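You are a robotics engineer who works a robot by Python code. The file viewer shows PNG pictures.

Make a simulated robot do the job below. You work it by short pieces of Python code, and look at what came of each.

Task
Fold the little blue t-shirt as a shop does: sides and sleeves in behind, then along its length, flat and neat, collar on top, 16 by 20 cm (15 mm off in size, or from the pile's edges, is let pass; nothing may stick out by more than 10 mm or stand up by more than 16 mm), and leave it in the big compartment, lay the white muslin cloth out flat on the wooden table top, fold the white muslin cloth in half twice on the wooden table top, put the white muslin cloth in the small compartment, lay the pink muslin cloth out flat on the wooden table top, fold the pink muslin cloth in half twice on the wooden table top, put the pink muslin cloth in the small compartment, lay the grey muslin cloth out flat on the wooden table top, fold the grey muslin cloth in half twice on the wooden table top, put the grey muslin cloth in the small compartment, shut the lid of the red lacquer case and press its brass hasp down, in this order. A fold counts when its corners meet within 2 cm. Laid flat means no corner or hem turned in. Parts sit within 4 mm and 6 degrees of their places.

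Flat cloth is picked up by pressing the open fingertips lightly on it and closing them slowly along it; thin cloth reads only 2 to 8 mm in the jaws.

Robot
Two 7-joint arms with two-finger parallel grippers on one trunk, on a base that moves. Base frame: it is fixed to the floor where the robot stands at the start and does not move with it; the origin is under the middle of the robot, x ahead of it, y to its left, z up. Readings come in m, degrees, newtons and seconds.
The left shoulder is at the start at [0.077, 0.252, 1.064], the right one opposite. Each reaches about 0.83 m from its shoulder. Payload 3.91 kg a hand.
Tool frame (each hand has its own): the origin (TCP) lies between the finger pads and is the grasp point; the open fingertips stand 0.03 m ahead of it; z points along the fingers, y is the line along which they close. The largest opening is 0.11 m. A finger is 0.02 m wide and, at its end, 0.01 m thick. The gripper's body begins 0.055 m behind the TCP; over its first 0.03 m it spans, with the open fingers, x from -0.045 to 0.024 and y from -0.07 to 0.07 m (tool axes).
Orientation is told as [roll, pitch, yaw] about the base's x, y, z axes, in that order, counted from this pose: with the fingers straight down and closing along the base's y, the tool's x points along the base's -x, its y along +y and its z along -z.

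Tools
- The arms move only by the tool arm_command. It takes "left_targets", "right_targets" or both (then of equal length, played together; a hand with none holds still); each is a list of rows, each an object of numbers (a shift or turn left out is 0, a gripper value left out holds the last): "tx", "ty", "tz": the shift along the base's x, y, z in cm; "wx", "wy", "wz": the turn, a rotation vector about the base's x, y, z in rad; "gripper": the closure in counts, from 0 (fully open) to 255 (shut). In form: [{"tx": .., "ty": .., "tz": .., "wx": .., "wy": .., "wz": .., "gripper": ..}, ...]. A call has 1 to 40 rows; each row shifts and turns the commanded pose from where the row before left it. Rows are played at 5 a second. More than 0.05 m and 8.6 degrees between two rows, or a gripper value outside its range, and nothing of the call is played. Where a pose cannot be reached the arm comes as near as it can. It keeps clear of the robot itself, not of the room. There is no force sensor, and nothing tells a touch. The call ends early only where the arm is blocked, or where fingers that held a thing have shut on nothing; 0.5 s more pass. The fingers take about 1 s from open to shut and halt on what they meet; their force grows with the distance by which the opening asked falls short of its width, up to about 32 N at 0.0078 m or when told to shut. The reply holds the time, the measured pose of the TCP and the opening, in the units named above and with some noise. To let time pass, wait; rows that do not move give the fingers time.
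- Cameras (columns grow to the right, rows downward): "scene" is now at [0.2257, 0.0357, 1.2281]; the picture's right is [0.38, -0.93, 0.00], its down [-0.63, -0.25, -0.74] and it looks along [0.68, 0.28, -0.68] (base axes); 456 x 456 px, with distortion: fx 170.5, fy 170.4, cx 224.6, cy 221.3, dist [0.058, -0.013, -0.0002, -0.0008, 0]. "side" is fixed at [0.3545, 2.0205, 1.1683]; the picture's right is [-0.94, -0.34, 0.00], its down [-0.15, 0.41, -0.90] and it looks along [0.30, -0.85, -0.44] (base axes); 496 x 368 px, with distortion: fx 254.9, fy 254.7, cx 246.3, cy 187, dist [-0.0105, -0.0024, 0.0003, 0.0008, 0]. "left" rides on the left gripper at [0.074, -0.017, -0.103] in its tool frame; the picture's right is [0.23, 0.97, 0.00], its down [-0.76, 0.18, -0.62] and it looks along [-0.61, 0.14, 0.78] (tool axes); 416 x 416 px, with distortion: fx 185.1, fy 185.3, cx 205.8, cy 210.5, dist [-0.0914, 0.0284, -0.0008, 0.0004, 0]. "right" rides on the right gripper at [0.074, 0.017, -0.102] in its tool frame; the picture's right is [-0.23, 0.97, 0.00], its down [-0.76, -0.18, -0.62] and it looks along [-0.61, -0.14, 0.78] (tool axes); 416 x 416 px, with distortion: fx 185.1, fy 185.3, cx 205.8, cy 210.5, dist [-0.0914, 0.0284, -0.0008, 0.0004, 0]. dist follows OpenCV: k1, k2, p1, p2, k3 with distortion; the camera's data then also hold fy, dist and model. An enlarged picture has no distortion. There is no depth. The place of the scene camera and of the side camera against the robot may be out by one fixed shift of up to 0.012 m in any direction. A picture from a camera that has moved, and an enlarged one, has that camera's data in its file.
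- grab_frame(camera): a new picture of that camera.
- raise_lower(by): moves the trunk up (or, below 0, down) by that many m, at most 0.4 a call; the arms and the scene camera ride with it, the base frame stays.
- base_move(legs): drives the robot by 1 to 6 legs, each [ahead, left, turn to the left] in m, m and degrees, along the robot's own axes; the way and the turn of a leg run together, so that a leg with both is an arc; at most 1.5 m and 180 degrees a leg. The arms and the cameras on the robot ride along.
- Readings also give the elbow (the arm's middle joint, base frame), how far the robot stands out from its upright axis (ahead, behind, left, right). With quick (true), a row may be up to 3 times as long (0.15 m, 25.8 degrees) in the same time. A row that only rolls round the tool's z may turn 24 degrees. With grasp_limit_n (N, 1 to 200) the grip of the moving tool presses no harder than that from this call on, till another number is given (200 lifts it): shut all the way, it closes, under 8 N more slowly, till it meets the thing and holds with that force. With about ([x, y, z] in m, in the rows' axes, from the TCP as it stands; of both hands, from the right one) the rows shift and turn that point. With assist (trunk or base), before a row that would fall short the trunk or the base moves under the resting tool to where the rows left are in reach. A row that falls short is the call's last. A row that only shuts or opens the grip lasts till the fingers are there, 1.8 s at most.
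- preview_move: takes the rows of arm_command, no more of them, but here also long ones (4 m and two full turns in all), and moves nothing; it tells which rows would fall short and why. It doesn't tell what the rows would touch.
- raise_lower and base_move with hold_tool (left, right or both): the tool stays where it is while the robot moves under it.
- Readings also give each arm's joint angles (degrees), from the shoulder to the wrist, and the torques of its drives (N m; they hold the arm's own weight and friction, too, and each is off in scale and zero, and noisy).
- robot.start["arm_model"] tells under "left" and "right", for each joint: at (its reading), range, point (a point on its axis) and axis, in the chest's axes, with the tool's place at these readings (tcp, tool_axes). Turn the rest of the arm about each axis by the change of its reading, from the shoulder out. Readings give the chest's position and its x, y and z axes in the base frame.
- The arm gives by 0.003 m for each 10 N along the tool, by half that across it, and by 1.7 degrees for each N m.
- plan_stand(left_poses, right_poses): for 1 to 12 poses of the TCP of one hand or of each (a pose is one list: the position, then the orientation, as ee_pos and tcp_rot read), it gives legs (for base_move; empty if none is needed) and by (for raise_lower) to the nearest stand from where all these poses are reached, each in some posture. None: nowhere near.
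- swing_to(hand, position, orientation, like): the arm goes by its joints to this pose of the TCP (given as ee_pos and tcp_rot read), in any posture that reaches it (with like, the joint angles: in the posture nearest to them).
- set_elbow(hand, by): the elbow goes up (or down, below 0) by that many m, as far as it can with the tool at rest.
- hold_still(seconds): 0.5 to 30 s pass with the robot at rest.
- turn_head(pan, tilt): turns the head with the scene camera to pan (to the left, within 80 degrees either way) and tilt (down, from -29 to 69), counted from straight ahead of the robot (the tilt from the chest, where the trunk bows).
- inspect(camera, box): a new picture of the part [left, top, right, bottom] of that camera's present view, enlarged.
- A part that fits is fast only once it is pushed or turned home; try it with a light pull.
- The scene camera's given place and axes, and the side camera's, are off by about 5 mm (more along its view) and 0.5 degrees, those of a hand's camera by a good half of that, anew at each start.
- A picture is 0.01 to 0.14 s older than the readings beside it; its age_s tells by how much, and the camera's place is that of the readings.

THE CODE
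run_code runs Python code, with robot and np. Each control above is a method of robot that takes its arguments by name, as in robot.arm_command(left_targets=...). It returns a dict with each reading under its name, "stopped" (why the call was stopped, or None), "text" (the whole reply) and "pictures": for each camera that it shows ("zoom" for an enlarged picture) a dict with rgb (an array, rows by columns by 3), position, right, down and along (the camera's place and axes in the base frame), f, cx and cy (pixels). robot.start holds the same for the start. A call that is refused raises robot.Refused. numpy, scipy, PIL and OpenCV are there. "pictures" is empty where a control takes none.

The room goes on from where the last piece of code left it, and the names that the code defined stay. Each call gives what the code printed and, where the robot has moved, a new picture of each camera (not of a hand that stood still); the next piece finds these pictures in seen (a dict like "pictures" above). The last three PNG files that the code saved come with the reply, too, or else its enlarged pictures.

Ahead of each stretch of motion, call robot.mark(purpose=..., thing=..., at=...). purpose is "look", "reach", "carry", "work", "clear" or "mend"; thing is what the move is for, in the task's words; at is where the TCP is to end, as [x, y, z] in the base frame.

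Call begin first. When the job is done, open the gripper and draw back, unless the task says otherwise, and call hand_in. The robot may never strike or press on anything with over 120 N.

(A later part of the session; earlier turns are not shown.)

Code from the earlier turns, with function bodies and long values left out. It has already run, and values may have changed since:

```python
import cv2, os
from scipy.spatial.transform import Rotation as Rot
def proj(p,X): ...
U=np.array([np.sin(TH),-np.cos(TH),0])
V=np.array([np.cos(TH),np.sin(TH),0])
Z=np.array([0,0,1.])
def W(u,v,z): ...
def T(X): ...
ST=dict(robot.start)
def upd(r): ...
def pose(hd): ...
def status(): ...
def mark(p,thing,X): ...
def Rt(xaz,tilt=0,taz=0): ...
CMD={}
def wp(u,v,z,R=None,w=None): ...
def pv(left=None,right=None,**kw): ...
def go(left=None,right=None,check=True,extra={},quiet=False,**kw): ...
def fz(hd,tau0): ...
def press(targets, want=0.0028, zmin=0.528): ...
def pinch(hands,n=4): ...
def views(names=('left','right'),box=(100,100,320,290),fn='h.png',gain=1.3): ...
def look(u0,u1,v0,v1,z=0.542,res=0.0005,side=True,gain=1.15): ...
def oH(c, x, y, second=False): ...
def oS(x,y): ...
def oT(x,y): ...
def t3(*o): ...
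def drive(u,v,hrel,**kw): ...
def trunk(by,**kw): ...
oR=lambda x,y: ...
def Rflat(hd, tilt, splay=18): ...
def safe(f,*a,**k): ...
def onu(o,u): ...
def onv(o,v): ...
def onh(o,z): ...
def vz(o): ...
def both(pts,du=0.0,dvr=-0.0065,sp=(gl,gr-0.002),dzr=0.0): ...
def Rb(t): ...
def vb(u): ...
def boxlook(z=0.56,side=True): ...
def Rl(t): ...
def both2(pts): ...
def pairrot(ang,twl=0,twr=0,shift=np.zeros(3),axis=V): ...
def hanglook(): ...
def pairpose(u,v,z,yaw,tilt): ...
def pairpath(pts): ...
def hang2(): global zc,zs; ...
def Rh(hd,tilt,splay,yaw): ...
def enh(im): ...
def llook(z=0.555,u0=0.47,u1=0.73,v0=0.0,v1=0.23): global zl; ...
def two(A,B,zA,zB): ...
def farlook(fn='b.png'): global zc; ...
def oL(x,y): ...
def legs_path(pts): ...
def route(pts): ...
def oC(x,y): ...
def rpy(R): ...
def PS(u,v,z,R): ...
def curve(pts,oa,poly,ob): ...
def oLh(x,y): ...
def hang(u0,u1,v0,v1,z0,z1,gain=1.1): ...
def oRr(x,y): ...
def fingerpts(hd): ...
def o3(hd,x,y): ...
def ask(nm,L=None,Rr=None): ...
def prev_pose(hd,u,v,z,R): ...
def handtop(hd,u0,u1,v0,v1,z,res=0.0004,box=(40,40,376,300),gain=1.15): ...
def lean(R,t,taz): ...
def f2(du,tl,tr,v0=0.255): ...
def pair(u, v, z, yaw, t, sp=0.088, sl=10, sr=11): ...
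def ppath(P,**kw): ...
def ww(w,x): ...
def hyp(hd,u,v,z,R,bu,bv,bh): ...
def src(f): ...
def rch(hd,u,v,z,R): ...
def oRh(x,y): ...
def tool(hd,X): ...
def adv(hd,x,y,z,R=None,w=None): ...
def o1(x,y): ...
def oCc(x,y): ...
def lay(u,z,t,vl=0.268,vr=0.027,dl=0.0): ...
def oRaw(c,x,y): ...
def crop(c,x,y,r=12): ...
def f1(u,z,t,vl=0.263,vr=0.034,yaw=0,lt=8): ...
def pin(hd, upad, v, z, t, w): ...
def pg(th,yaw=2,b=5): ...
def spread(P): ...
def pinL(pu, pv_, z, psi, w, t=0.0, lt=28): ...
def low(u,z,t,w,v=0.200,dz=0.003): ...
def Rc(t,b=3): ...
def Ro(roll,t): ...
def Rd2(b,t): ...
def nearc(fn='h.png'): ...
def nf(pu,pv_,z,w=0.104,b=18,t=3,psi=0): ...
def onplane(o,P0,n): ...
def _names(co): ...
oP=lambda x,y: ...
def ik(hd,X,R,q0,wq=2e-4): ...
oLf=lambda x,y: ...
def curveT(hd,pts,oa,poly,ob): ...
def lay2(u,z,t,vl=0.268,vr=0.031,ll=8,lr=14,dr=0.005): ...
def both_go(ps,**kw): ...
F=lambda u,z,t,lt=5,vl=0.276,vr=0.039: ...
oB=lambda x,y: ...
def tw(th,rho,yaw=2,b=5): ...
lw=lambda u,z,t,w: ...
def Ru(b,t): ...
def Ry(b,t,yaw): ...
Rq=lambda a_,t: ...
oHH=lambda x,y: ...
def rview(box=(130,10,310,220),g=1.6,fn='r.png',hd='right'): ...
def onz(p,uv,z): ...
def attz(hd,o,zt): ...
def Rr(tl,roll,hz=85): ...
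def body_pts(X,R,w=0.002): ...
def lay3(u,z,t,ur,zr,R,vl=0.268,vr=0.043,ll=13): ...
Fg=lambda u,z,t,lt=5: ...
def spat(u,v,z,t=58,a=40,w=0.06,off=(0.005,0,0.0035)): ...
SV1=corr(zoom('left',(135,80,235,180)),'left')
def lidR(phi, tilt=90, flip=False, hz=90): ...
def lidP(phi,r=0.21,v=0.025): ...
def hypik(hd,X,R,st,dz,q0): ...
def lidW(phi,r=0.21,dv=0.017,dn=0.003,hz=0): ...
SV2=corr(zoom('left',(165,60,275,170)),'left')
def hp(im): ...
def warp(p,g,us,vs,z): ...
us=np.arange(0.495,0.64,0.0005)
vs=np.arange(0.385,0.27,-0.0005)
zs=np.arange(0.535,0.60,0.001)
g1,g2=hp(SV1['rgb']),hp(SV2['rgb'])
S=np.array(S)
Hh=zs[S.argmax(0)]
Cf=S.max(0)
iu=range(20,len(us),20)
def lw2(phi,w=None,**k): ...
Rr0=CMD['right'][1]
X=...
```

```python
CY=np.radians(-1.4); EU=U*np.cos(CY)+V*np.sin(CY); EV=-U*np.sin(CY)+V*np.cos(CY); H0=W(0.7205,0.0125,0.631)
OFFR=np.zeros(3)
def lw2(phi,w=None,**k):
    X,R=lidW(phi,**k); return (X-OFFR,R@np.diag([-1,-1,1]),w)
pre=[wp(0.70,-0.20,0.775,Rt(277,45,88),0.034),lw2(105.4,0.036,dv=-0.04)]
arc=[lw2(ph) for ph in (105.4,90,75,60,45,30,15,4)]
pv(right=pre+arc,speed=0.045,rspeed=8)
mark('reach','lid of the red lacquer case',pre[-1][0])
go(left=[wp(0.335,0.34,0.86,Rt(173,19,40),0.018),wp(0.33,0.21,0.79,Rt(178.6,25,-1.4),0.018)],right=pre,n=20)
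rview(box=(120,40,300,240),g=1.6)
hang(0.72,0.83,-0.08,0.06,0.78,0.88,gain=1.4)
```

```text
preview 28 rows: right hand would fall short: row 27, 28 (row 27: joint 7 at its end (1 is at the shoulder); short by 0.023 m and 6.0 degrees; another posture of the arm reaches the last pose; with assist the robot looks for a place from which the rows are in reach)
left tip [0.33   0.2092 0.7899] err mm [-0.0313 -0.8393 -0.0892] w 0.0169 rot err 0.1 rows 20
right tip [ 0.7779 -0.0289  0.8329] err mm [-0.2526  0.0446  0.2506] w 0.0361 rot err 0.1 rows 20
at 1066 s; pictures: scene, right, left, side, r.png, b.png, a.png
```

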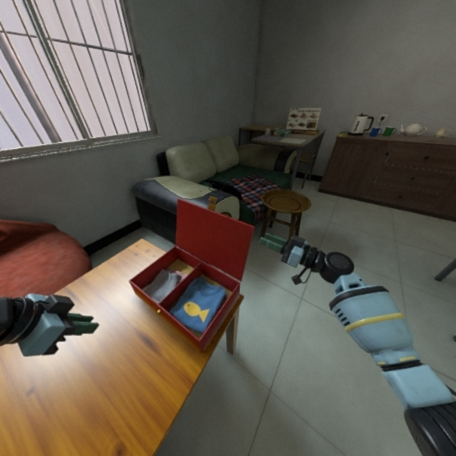

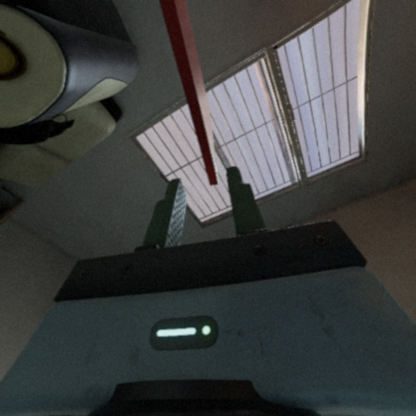

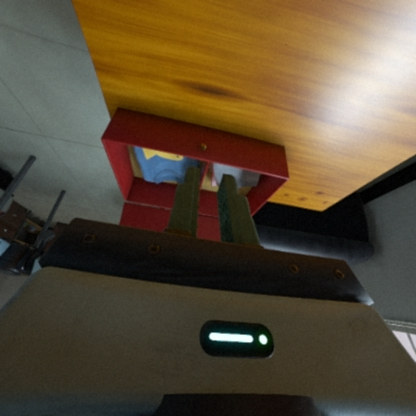

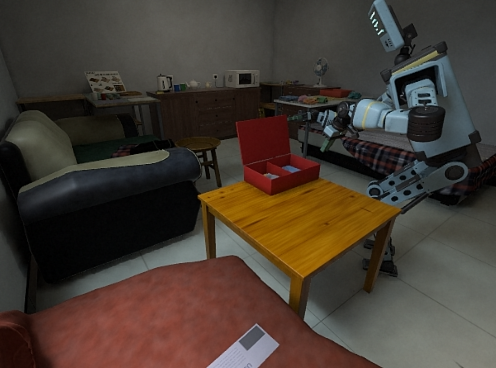

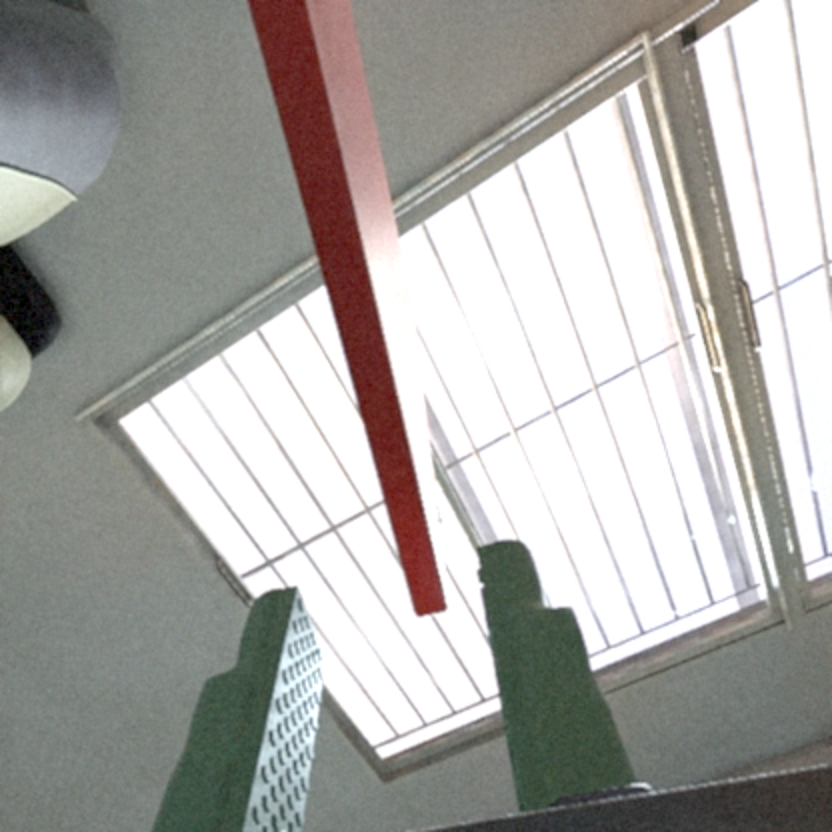

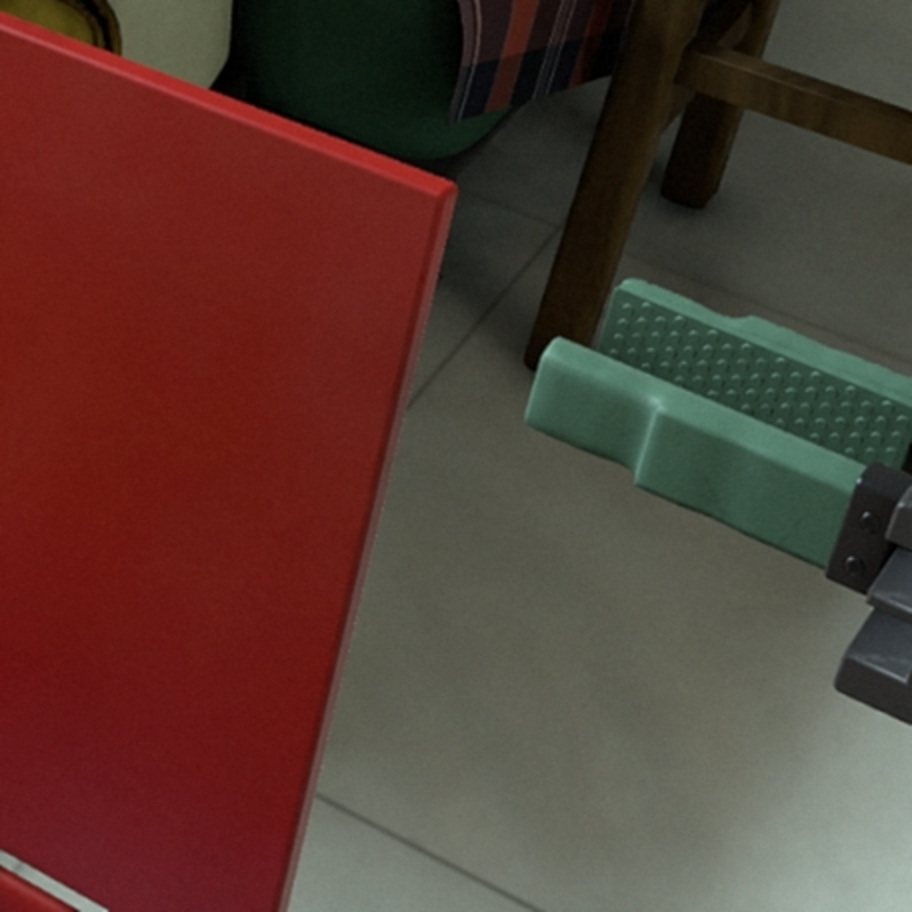

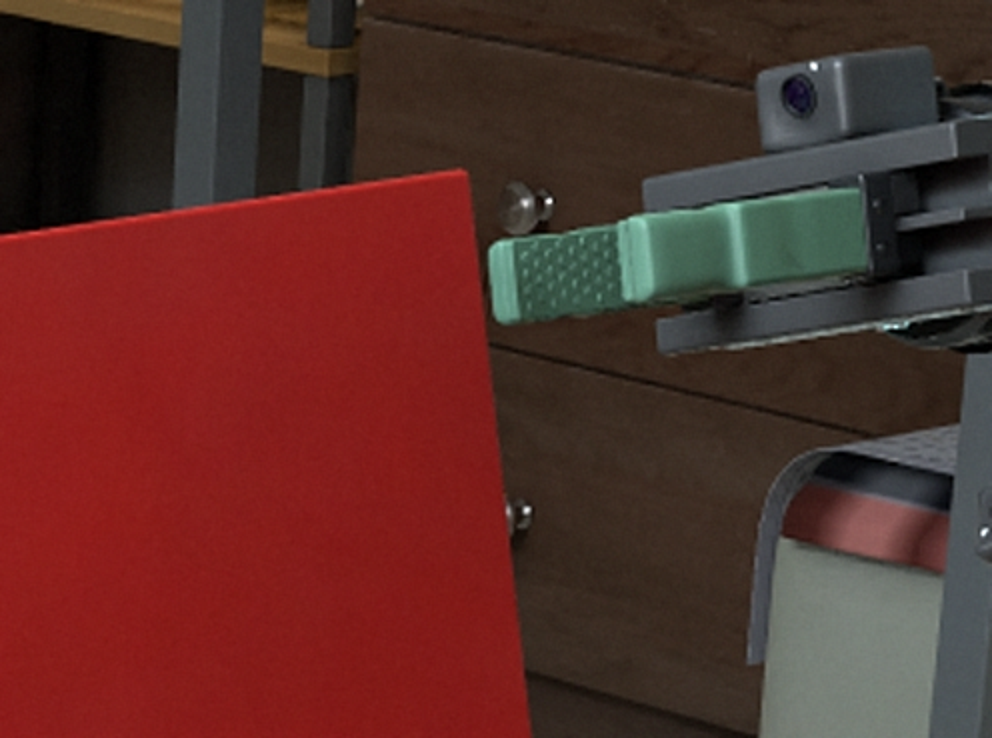

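```python
Lc=t3(oC(445,190),oS(466,172)); print('lid corner',Lc,tool('right',Lc[0]))
Fc=t3(oC(618,290),oS(517,240)); print('far finger top pad corner',Fc,tool('right',Fc[0]))
for zt in (0.036,0.04,0.044): print(zt,attz('right',oRh(418,614),zt),attz('right',oRh(446,609),zt),attz('right',oRh(250,5),zt),attz('right',oRh(305,0),zt))
print('tips',attz('right',oRh(297,588),0),attz('right',oRh(478,548),0))
status()
def lw3(phi,w=None,beta=0,lag=0,**k):
    X,_=lidW(phi,**k); _,R=lidW(phi+lag,**k); R=R@np.diag([-1,-1,1])@Rot.from_rotvec([0,np.radians(beta),0]).as_matrix()
    return (X-OFFR,R,w)
for be in (0,20,-20,35):
    print(be,np.round(lw3(4,beta=be)[1][:,2]@np.c_[U,V,Z],2),end=' ')
    pv(right=[lw3(ph,beta=be*f) for ph,f in ((105.4,0),(90,.1),(75,.3),(60,.5),(45,.7),(30,.9),(15,1),(4,1))],n=36)
```

```text
lid corner (array([0.7842, 0.0093, 0.8671]), array([0.5, 0.5])) [-0.0344  0.004   0.0383]
far finger top pad corner (array([ 0.8021, -0.03  ,  0.8428]), array([0.2, 0.2])) [-0.016  -0.0207 -0.0005]
0.036 [-0.0263  0.0014  0.036 ] [-0.0265  0.0091  0.036 ] [ 0.0966 -0.0013  0.036 ] [0.095  0.0079 0.036 ]
0.04 [-0.0286  0.001   0.04  ] [-0.0288  0.0089  0.04  ] [ 0.0971 -0.0018  0.04  ] [0.0955 0.0077 0.04  ]
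0.044 [-0.031   0.0006  0.044 ] [-0.0312  0.0086  0.044 ] [ 0.0976 -0.0023  0.044 ] [0.096  0.0074 0.044 ]
tips [ 0.0066 -0.0183 -0.    ] [ 0.007   0.0201 -0.    ]
t 1066.4 stopped None base [  0.1353  -0.2904 -61.7   ] chest [ 0.1898 -0.2614  1.0736] travel [-0.326, 0.188]
left [0.3173 0.2095 0.8171] w 0.0169 q [9.2, 77.4, 13.0, 136.0, 68.9, -66.9, 13.3] elbow [-0.0682  0.2567  0.9911]
right [ 0.7772 -0.0589  0.8329] w 0.0361 q [65.3, 14.6, -19.7, 72.2, 103.5, -47.4, -60.9] elbow [ 0.536  -0.4453  0.8059]
0 [0.02 1.   0.  ] preview 36 rows: right hand would fall short: row 33, 34, 35, 36 (row 33: joint 7 at its end (1 is at the shoulder); short by 0.006 m and 2.0 degrees; another posture of the arm reaches the last pose; with assist the robot looks for a place from which the rows are in reach)
20 [ 0.36  0.93 -0.02] preview 36 rows: every row is in reach
-20 [-0.32  0.95  0.02] preview 36 rows: right hand would fall short: row 32, 33, 34, 35, 36 (row 32: joint 7 at its end (1 is at the shoulder); short by 0.01 m and 4.0 degrees; another posture of the arm reaches the last pose; with assist the robot looks for a place from which the rows are in reach)
35 [ 0.59  0.8  -0.04] preview 36 rows: every row is in reach
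at 1066 s; pictures: scene, side
```

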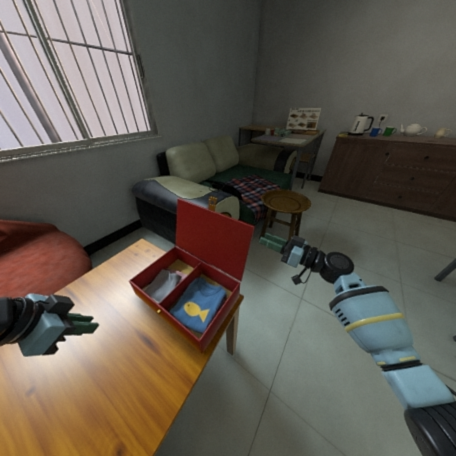

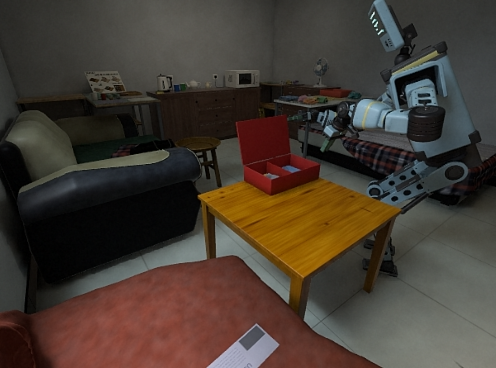

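```python
OFFR=0.0042*U+0.005*Z
kw=dict(dn=0.004)
mark('reach','lid of the red lacquer case',lw3(104.9,**kw)[0])
go(right=[lw3(104.9,0.032,dv=-0.01,**kw),lw3(104.9,0.024,dv=0.018,**kw)],n=7)
mark('work','lid of the red lacquer case',lw3(8,**kw)[0])
arc=[lw3(ph,0.017,beta=20*f,dv=0.018,**kw) for ph,f in ((101,0),(95,0.05),(88,.15),(80,.25),(70,.4),(60,.55))]
go(right=arc,n=16)
hang(0.47,0.82,0.0,0.41,0.53,0.93,gain=1.4)
rview(box=(120,60,300,240),g=1.6)
```

```text
right tip [0.7743 0.0292 0.8277] err mm [-0.2668  0.1351 -0.2569] w 0.0252 rot err 0.17 rows 7
right tip [0.6157 0.0328 0.8098] err mm [ 0.4807 -0.2112 -0.0272] w 0.0172 rot err 0.25 rows 16
at 1072 s; pictures: scene, right, side, b.png, a.png, r.png
```

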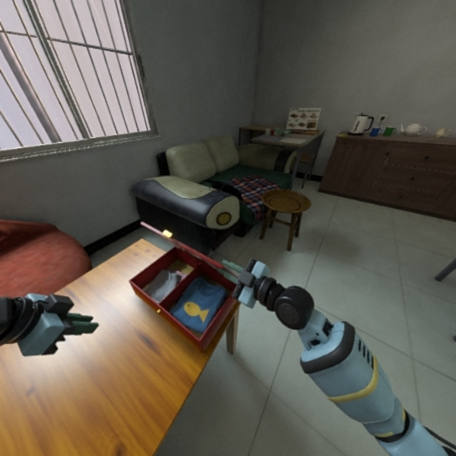

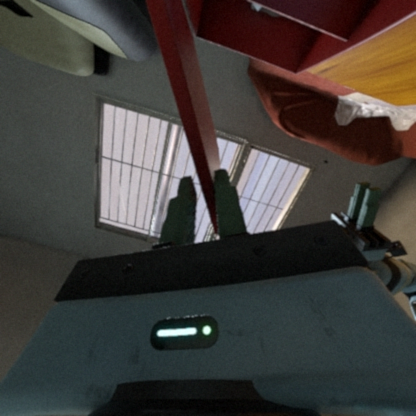

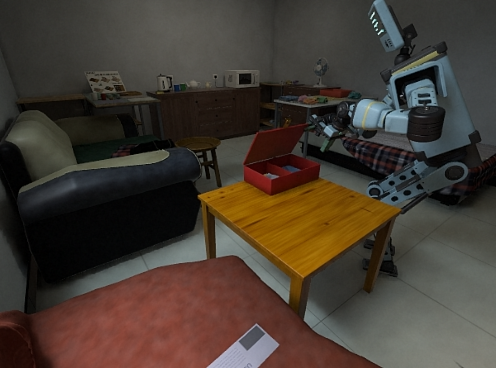

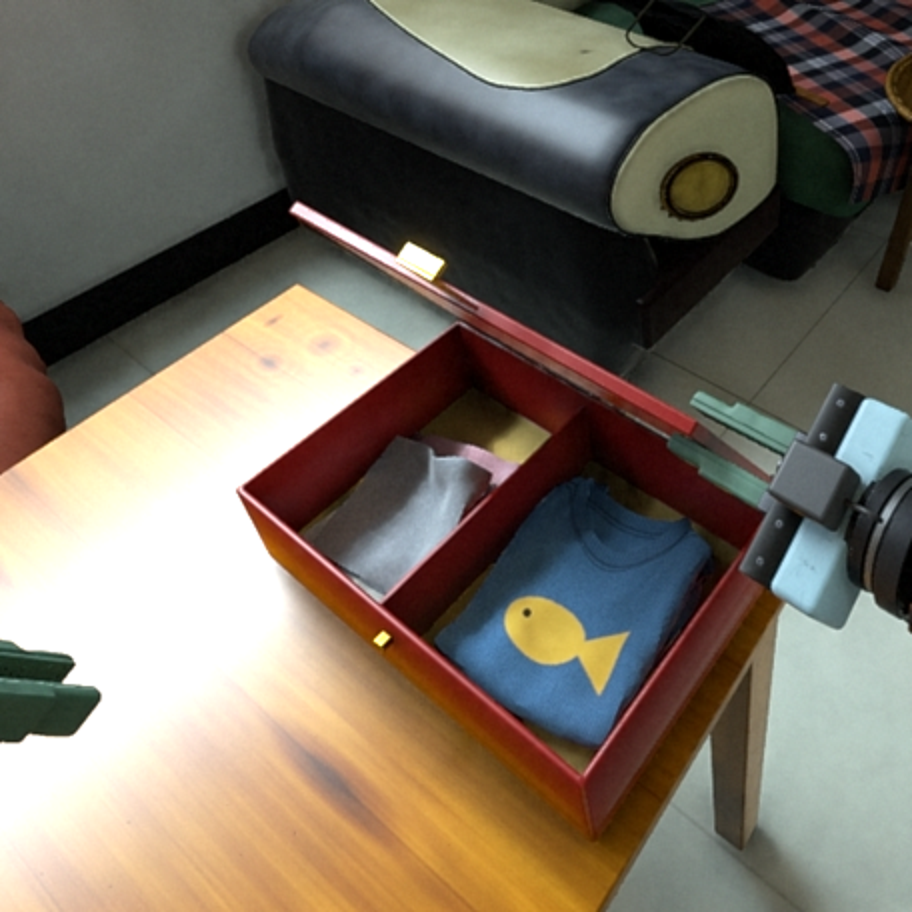

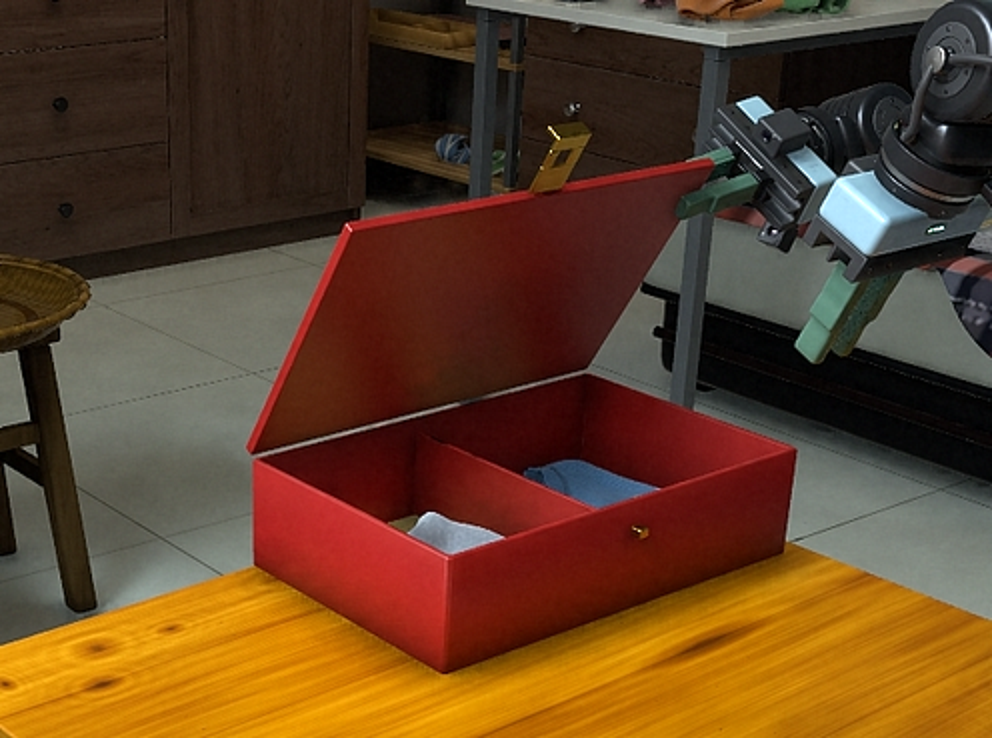

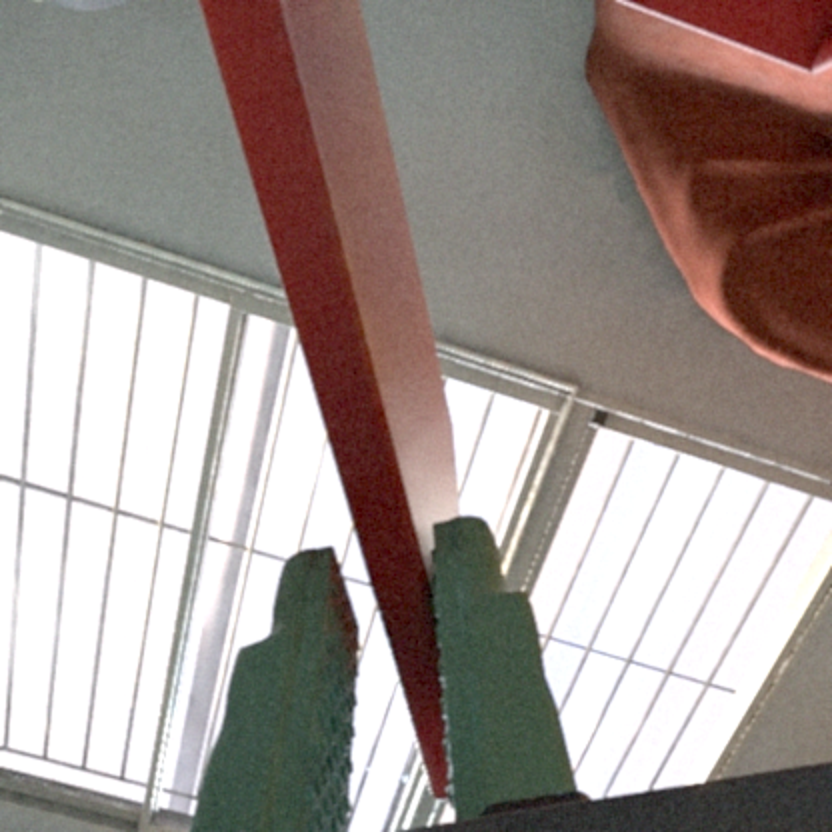

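```python
arc=[lw3(ph,0.017,beta=20*f,dv=0.018,**kw) for ph,f in ((50,.7),(40,.8),(30,.9),(20,1),(12,1),(6.5,1))]
go(right=arc,n=18)
hang(0.46,0.58,-0.03,0.10,0.60,0.68,gain=1.4)
rview(box=(140,100,300,260),g=2.0)
```

```text
right tip [0.5081 0.0349 0.6533] err mm [-0.4798 -0.6396 -0.4443] w 0.0174 rot err 0.15 rows 18
at 1076 s; pictures: scene, right, side, b.png, a.png, r.png
```

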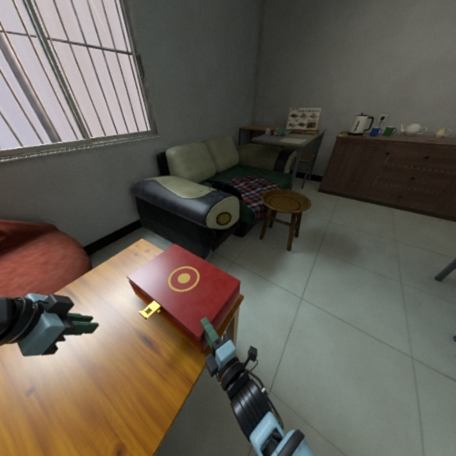

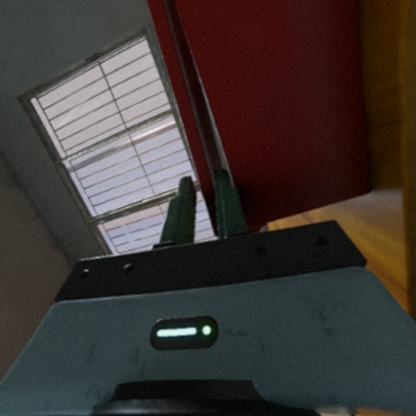

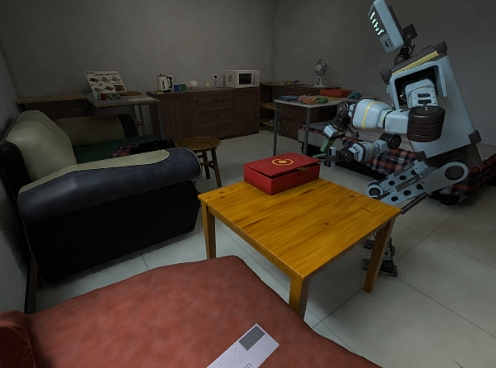

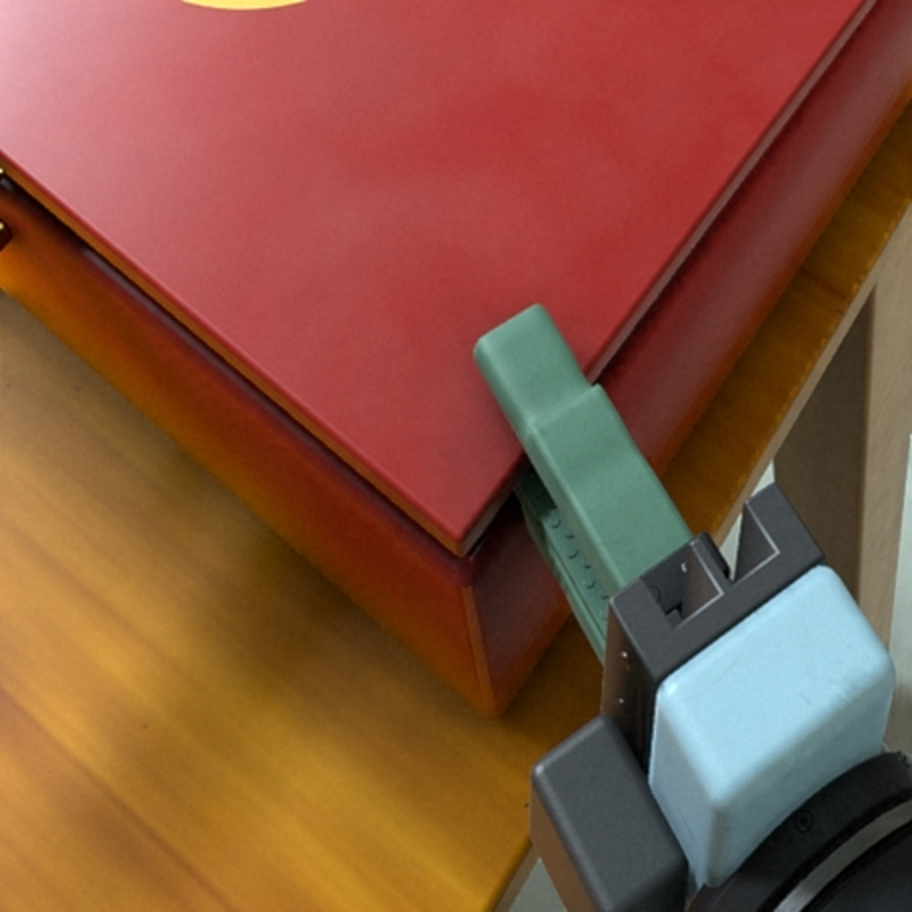

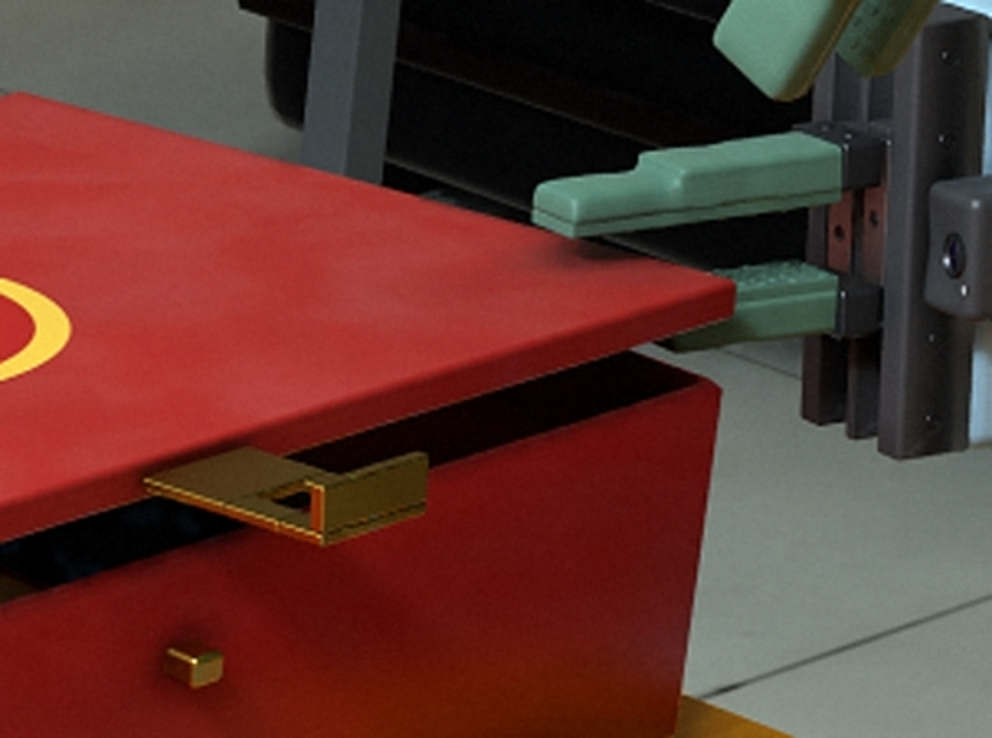

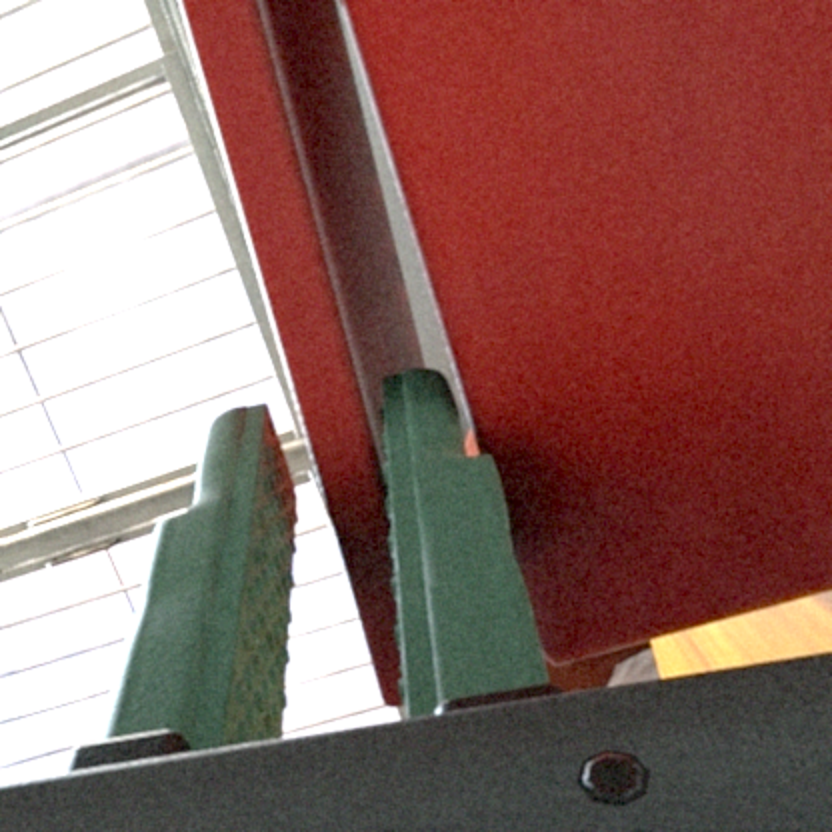

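```python
mark('work','lid of the red lacquer case',W(0.497,0.004,0.652))
go(right=[adv('right',0,0.001,-0.008),adv('right',0,0.001,-0.034)],n=7)
hang(0.41,0.58,-0.01,0.26,0.58,0.66,gain=1.4)
rview(box=(140,100,300,260),g=2.0)
```

```text
right tip [0.496  0.0038 0.6551] err mm [-0.1156 -0.1481  1.0331] w 0.0172 rot err 0.1 rows 7
at 1078 s; pictures: scene, right, side, b.png, a.png, r.png
```

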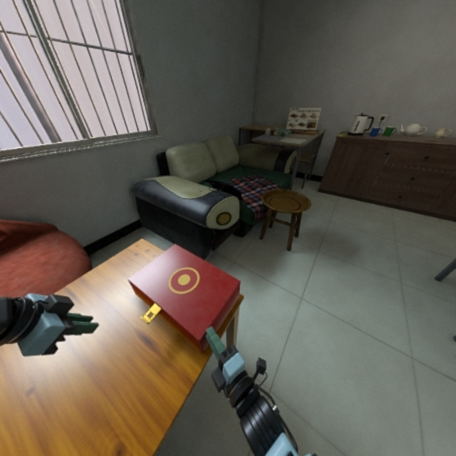

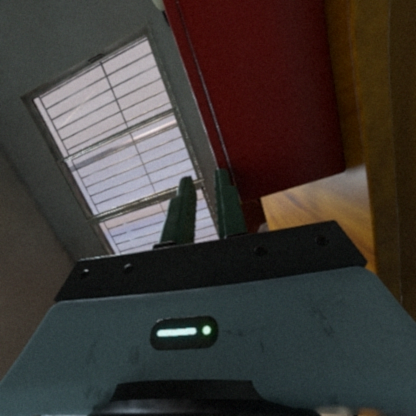

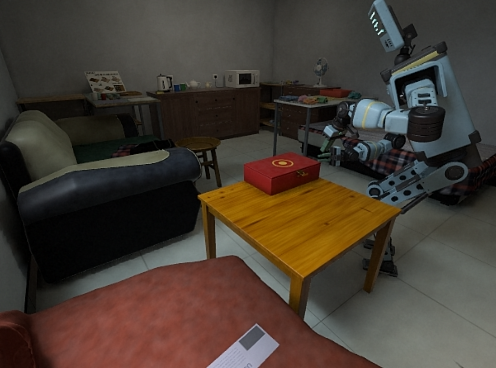

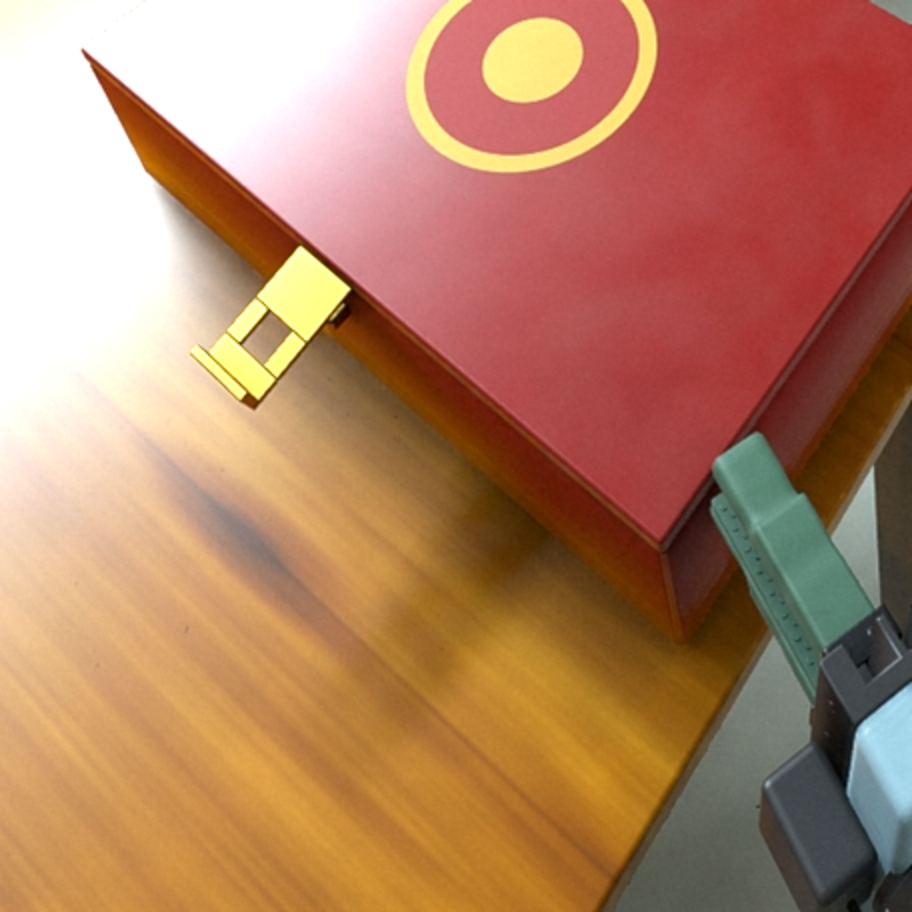

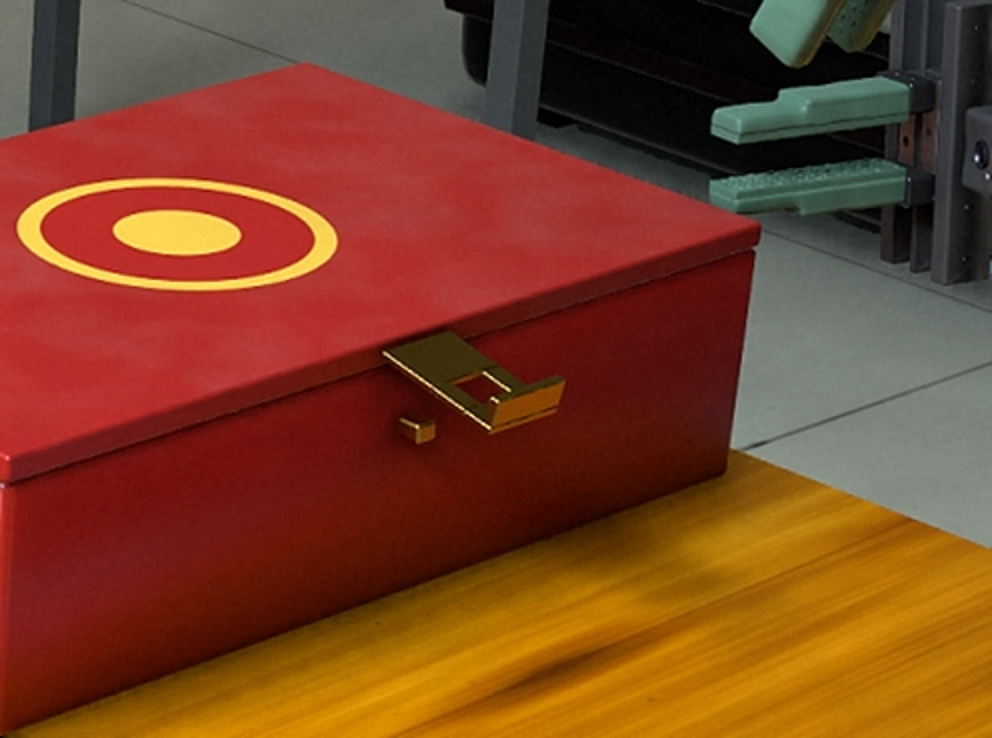

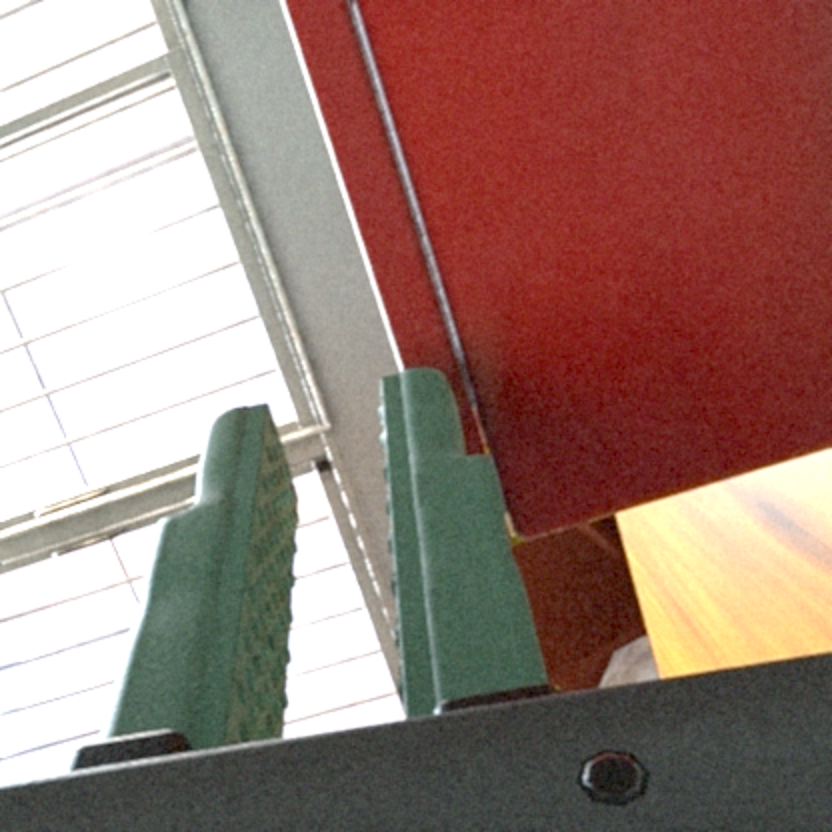

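```python
P_={}
for nm,c,s in (('base+',(301,245),(385,351)),('base-',(351,289),(449,331)),('tab+',(194,349),(494,398)),('tab-',(243,396),(563,378)),('end-',(257,405),(556,410)),('slot near+',(269,311),(450,381)),('lid corner',(661,541),(759,224))):
    P_[nm]=t3(oC(*c),oS(*s)); print(nm,P_[nm])
print('knob face',onv(oS(426,434),0.2065))
Fc=t3(oC(714,466),oS(738,141)); print('right upper finger',Fc)
```

```text
base+ (array([0.4771, 0.2222, 0.6381]), array([0.7, 0.7]))
base- (array([0.4765, 0.1891, 0.6375]), array([0.3, 0.3]))
tab+ (array([0.4247, 0.2235, 0.6376]), array([0.1, 0.1]))
tab- (array([0.4233, 0.1905, 0.6376]), array([0.7, 0.7]))
end- (array([0.4257, 0.1901, 0.6249]), array([1.2, 1.2]))
slot near+ (array([0.4526, 0.214 , 0.6323]), array([0., 0.]))
lid corner (array([0.4751, 0.0173, 0.6399]), array([0.2, 0.2]))
knob face [0.4674 0.2065 0.6049]
right upper finger (array([0.4973, 0.0081, 0.6656]), array([1.2, 1.2]))
at 1078 s; pictures: none, as the robot has not moved
```

```python
HH=W(0.4768,0.2057,0.636); OFFL=np.zeros(3)
def hs(th,t,r=0.031,gap=0.0,w=0.018):
    a=np.radians(th); rad=-EU*np.cos(a)-Z*np.sin(a); n=-EU*np.sin(a)+Z*np.cos(a)
    return (HH+r*rad+(0.0015+0.01*abs(np.sin(np.radians(th-t)))+gap)*n-OFFL,Rt(178.6,t,-1.4),w)
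Rs=Rt(339,64,69)
pv(left=[hs(10,28,gap=0.05),hs(10,30,gap=0.018),hs(10,30),hs(45,45),hs(90,62,0.038)],right=[wp(0.498,0.008,0.675,Rt(339,80,69)),wp(0.515,0.06,0.664,Rs),wp(0.515,0.06,0.645,Rs),wp(0.515,0.06,0.645,Rs),wp(0.515,0.06,0.645,Rs)])
mark('reach','brass hasp of the red lacquer case',hs(10,30,gap=0.018)[0])
go(left=[wp(0.385,0.207,0.735,Rt(178.6,27,-1.4),0.018),hs(10,29,gap=0.04),hs(10,30,gap=0.018)],
   right=[wp(0.498,0.008,0.675,Rt(339,80,69),0.012),wp(0.513,0.055,0.664,Rs,0.002),wp(0.515,0.06,0.6455,Rs,0.002)],n=15)
hang(0.41,0.50,0.16,0.25,0.58,0.68,gain=1.3)
rview(box=(150,100,280,230),g=1.4,hd='left',fn='l.png')
```

```text
preview 14 rows: every row is in reach
left tip [0.4415 0.2058 0.6532] err mm [-0.8423 -0.7717  0.0566] w 0.0169 rot err 0.1 rows 15
right tip [0.5141 0.0589 0.6495] err mm [-0.8748 -1.1236  3.9847] w 0.0 rot err 0.54 rows 15
at 1081 s; pictures: scene, right, left, side, b.png, a.png, l.png
```

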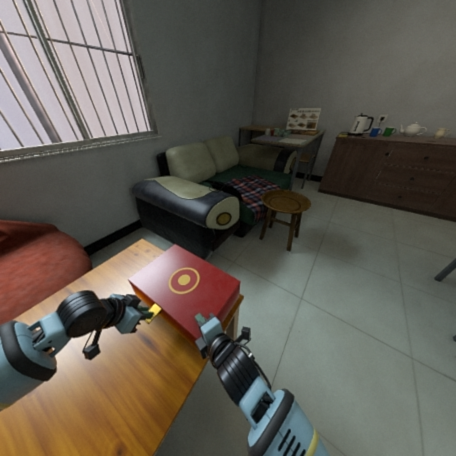

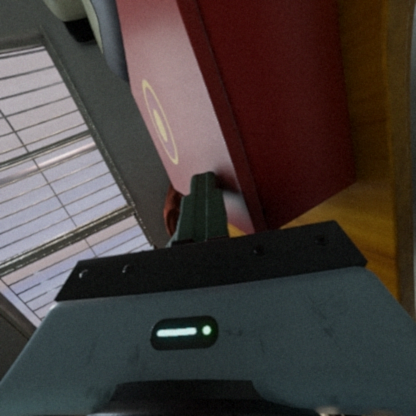

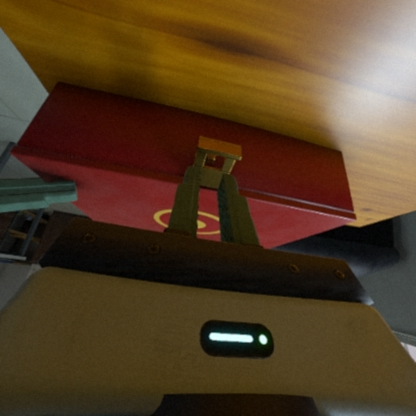

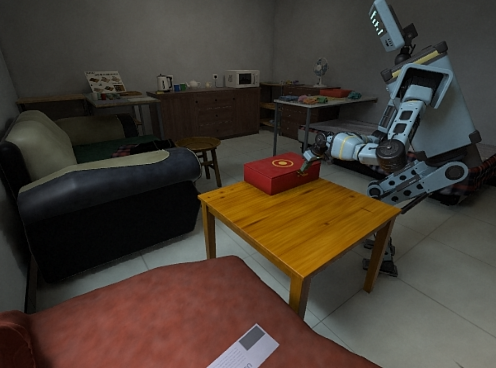

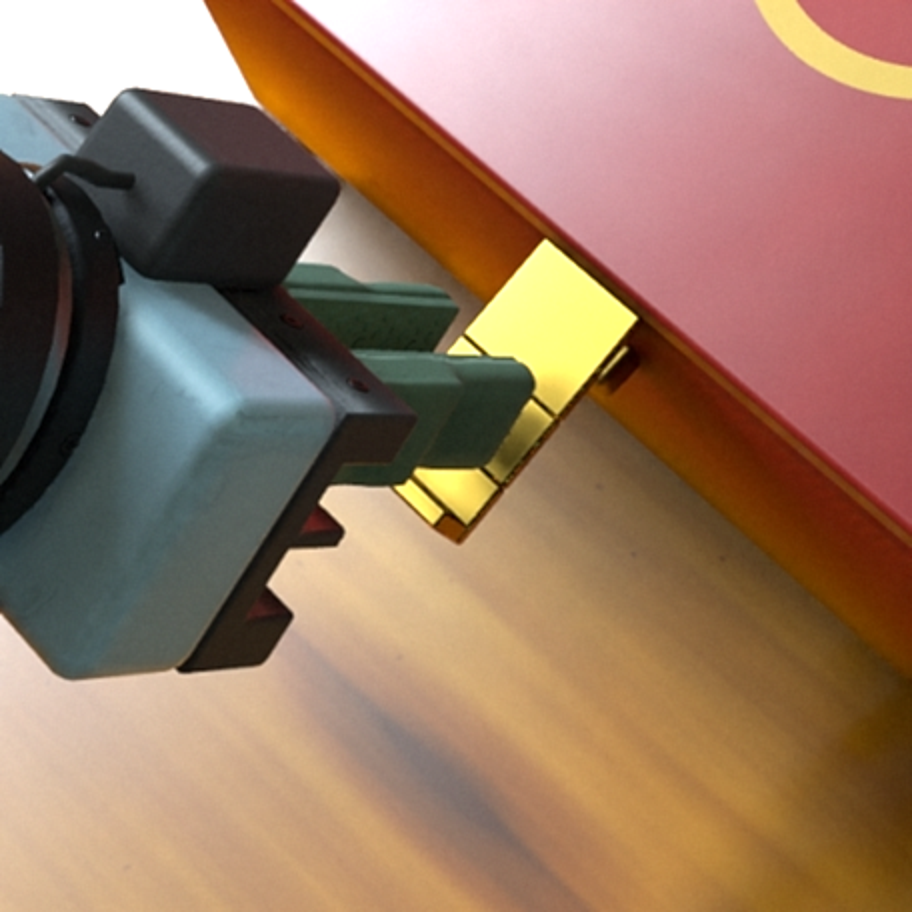

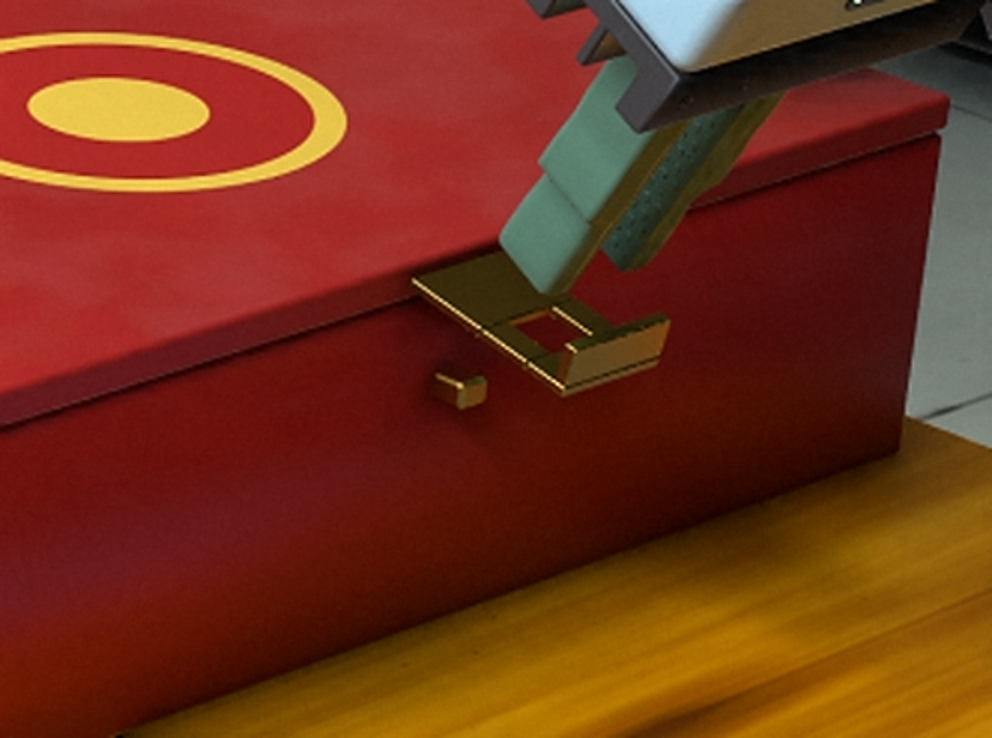

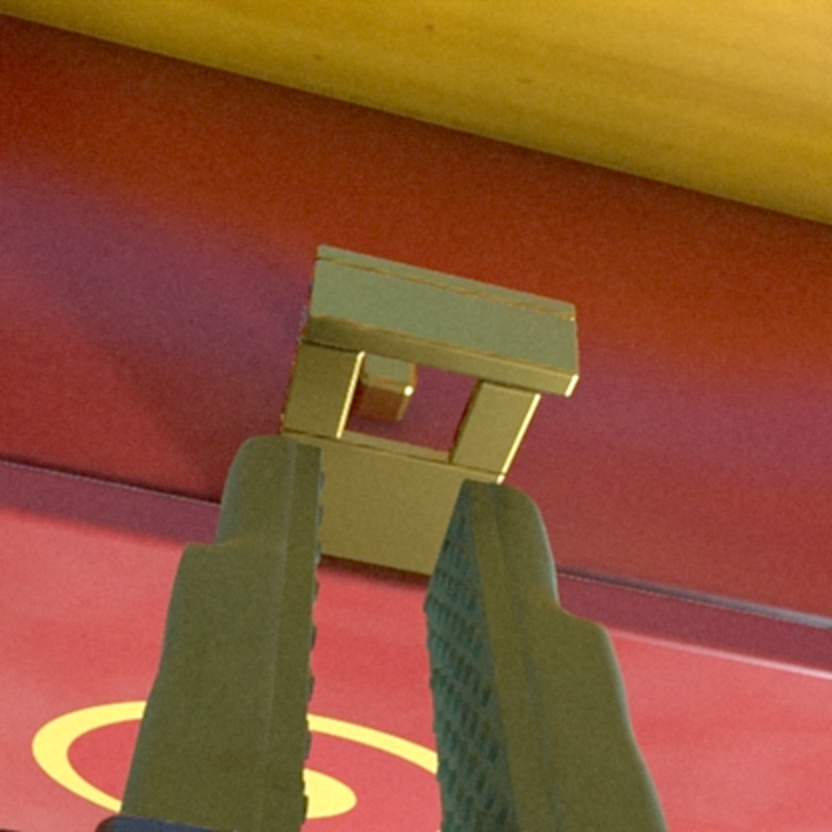

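```python
p,R=pose('left'); tpW=p+0.03*R[:,2]; w=ST['left_width']
def toldpt(x,y,z=0): return T(tpW+R@np.array([x,y,z]))
ysign=np.sign(R[:,1]@V)
print('told -v finger lower inner',toldpt(0.01,-ysign*(w/2+0.001)),'seen',t3(oLh(322,448),oS(622,270)))
print('told +v finger upper inner',toldpt(-0.01,ysign*(w/2+0.001)),'seen',t3(oLh(425,607),oC(461,308)))
for nm,l,s,c in (('slot line -v',(283,430),(568,294),(555,418)),('slot line +v',(502,480),(483,330),(463,337)),('tab low -v',(320,247),(657,362),(459,543))):
    print(nm,'fixed',t3(oS(*s),oC(*c)),'left+side',t3(oLh(*l),oS(*s)),'left+scene',t3(oLh(*l),oC(*c)), 'left on z',onh(oLh(*l),t3(oS(*s),oC(*c))[0][2]))
print('-v finger by fixed',t3(oS(622,270),oC(478,468)))
```

```text
told -v finger lower inner [0.4326 0.1965 0.6482] seen (array([0.4337, 0.1958, 0.6473]), array([0., 0.]))
told +v finger upper inner [0.4503 0.215  0.6583] seen (array([0.4523, 0.2139, 0.6563]), array([0.8, 0.8]))
slot line -v fixed (array([0.453 , 0.1906, 0.6329]), array([0.7, 0.7])) left+side (array([0.4531, 0.1909, 0.6328]), array([0.6, 0.6])) left+scene (array([0.4526, 0.1907, 0.6323]), array([0.2, 0.2])) left on z [0.452  0.1909 0.6329]
slot line +v fixed (array([0.4528, 0.2228, 0.6321]), array([0.3, 0.3])) left+side (array([0.4519, 0.224 , 0.6331]), array([0.6, 0.6])) left+scene (array([0.4532, 0.2237, 0.6325]), array([0.8, 0.8])) left on z [0.4546 0.2246 0.6321]
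tab low -v fixed (array([0.4247, 0.1904, 0.6248]), array([0.4, 0.4])) left+side (array([0.4236, 0.1912, 0.6251]), array([0., 0.])) left+scene (array([0.4252, 0.1913, 0.6236]), array([0.1, 0.1])) left on z [0.4239 0.1912 0.6248]
-v finger by fixed (array([0.436 , 0.1901, 0.644 ]), array([2., 2.]))
at 1081 s; pictures: none, as the robot has not moved
```

```python
OFFL=0.001*U-0.0015*V-0.001*Z
mark('work','brass hasp of the red lacquer case',hs(90,62,0.038)[0])
path=[hs(10,31,gap=0.002),hs(25,36,0.032),hs(40,43,0.033),hs(55,50,0.035),hs(68,56,0.036),hs(80,60,0.037)]
go(left=path,right=[wp(0.515,0.06,0.647,Rs)]*len(path),n=18)
hang(0.41,0.50,0.16,0.25,0.57,0.66,gain=1.5)
rview(box=(150,100,280,230),g=1.6,hd='left',fn='l.png')
```

```text
left tip [0.4639 0.2069 0.6018] err mm [-0.6036 -0.6032  0.393 ] w 0.0169 rot err 0.23 rows 18
right tip [0.5142 0.0589 0.6496] err mm [-0.7986 -1.0908  2.6375] w 0.0 rot err 0.45 rows 18
at 1085 s; pictures: scene, left, side, b.png, a.png, l.png
```

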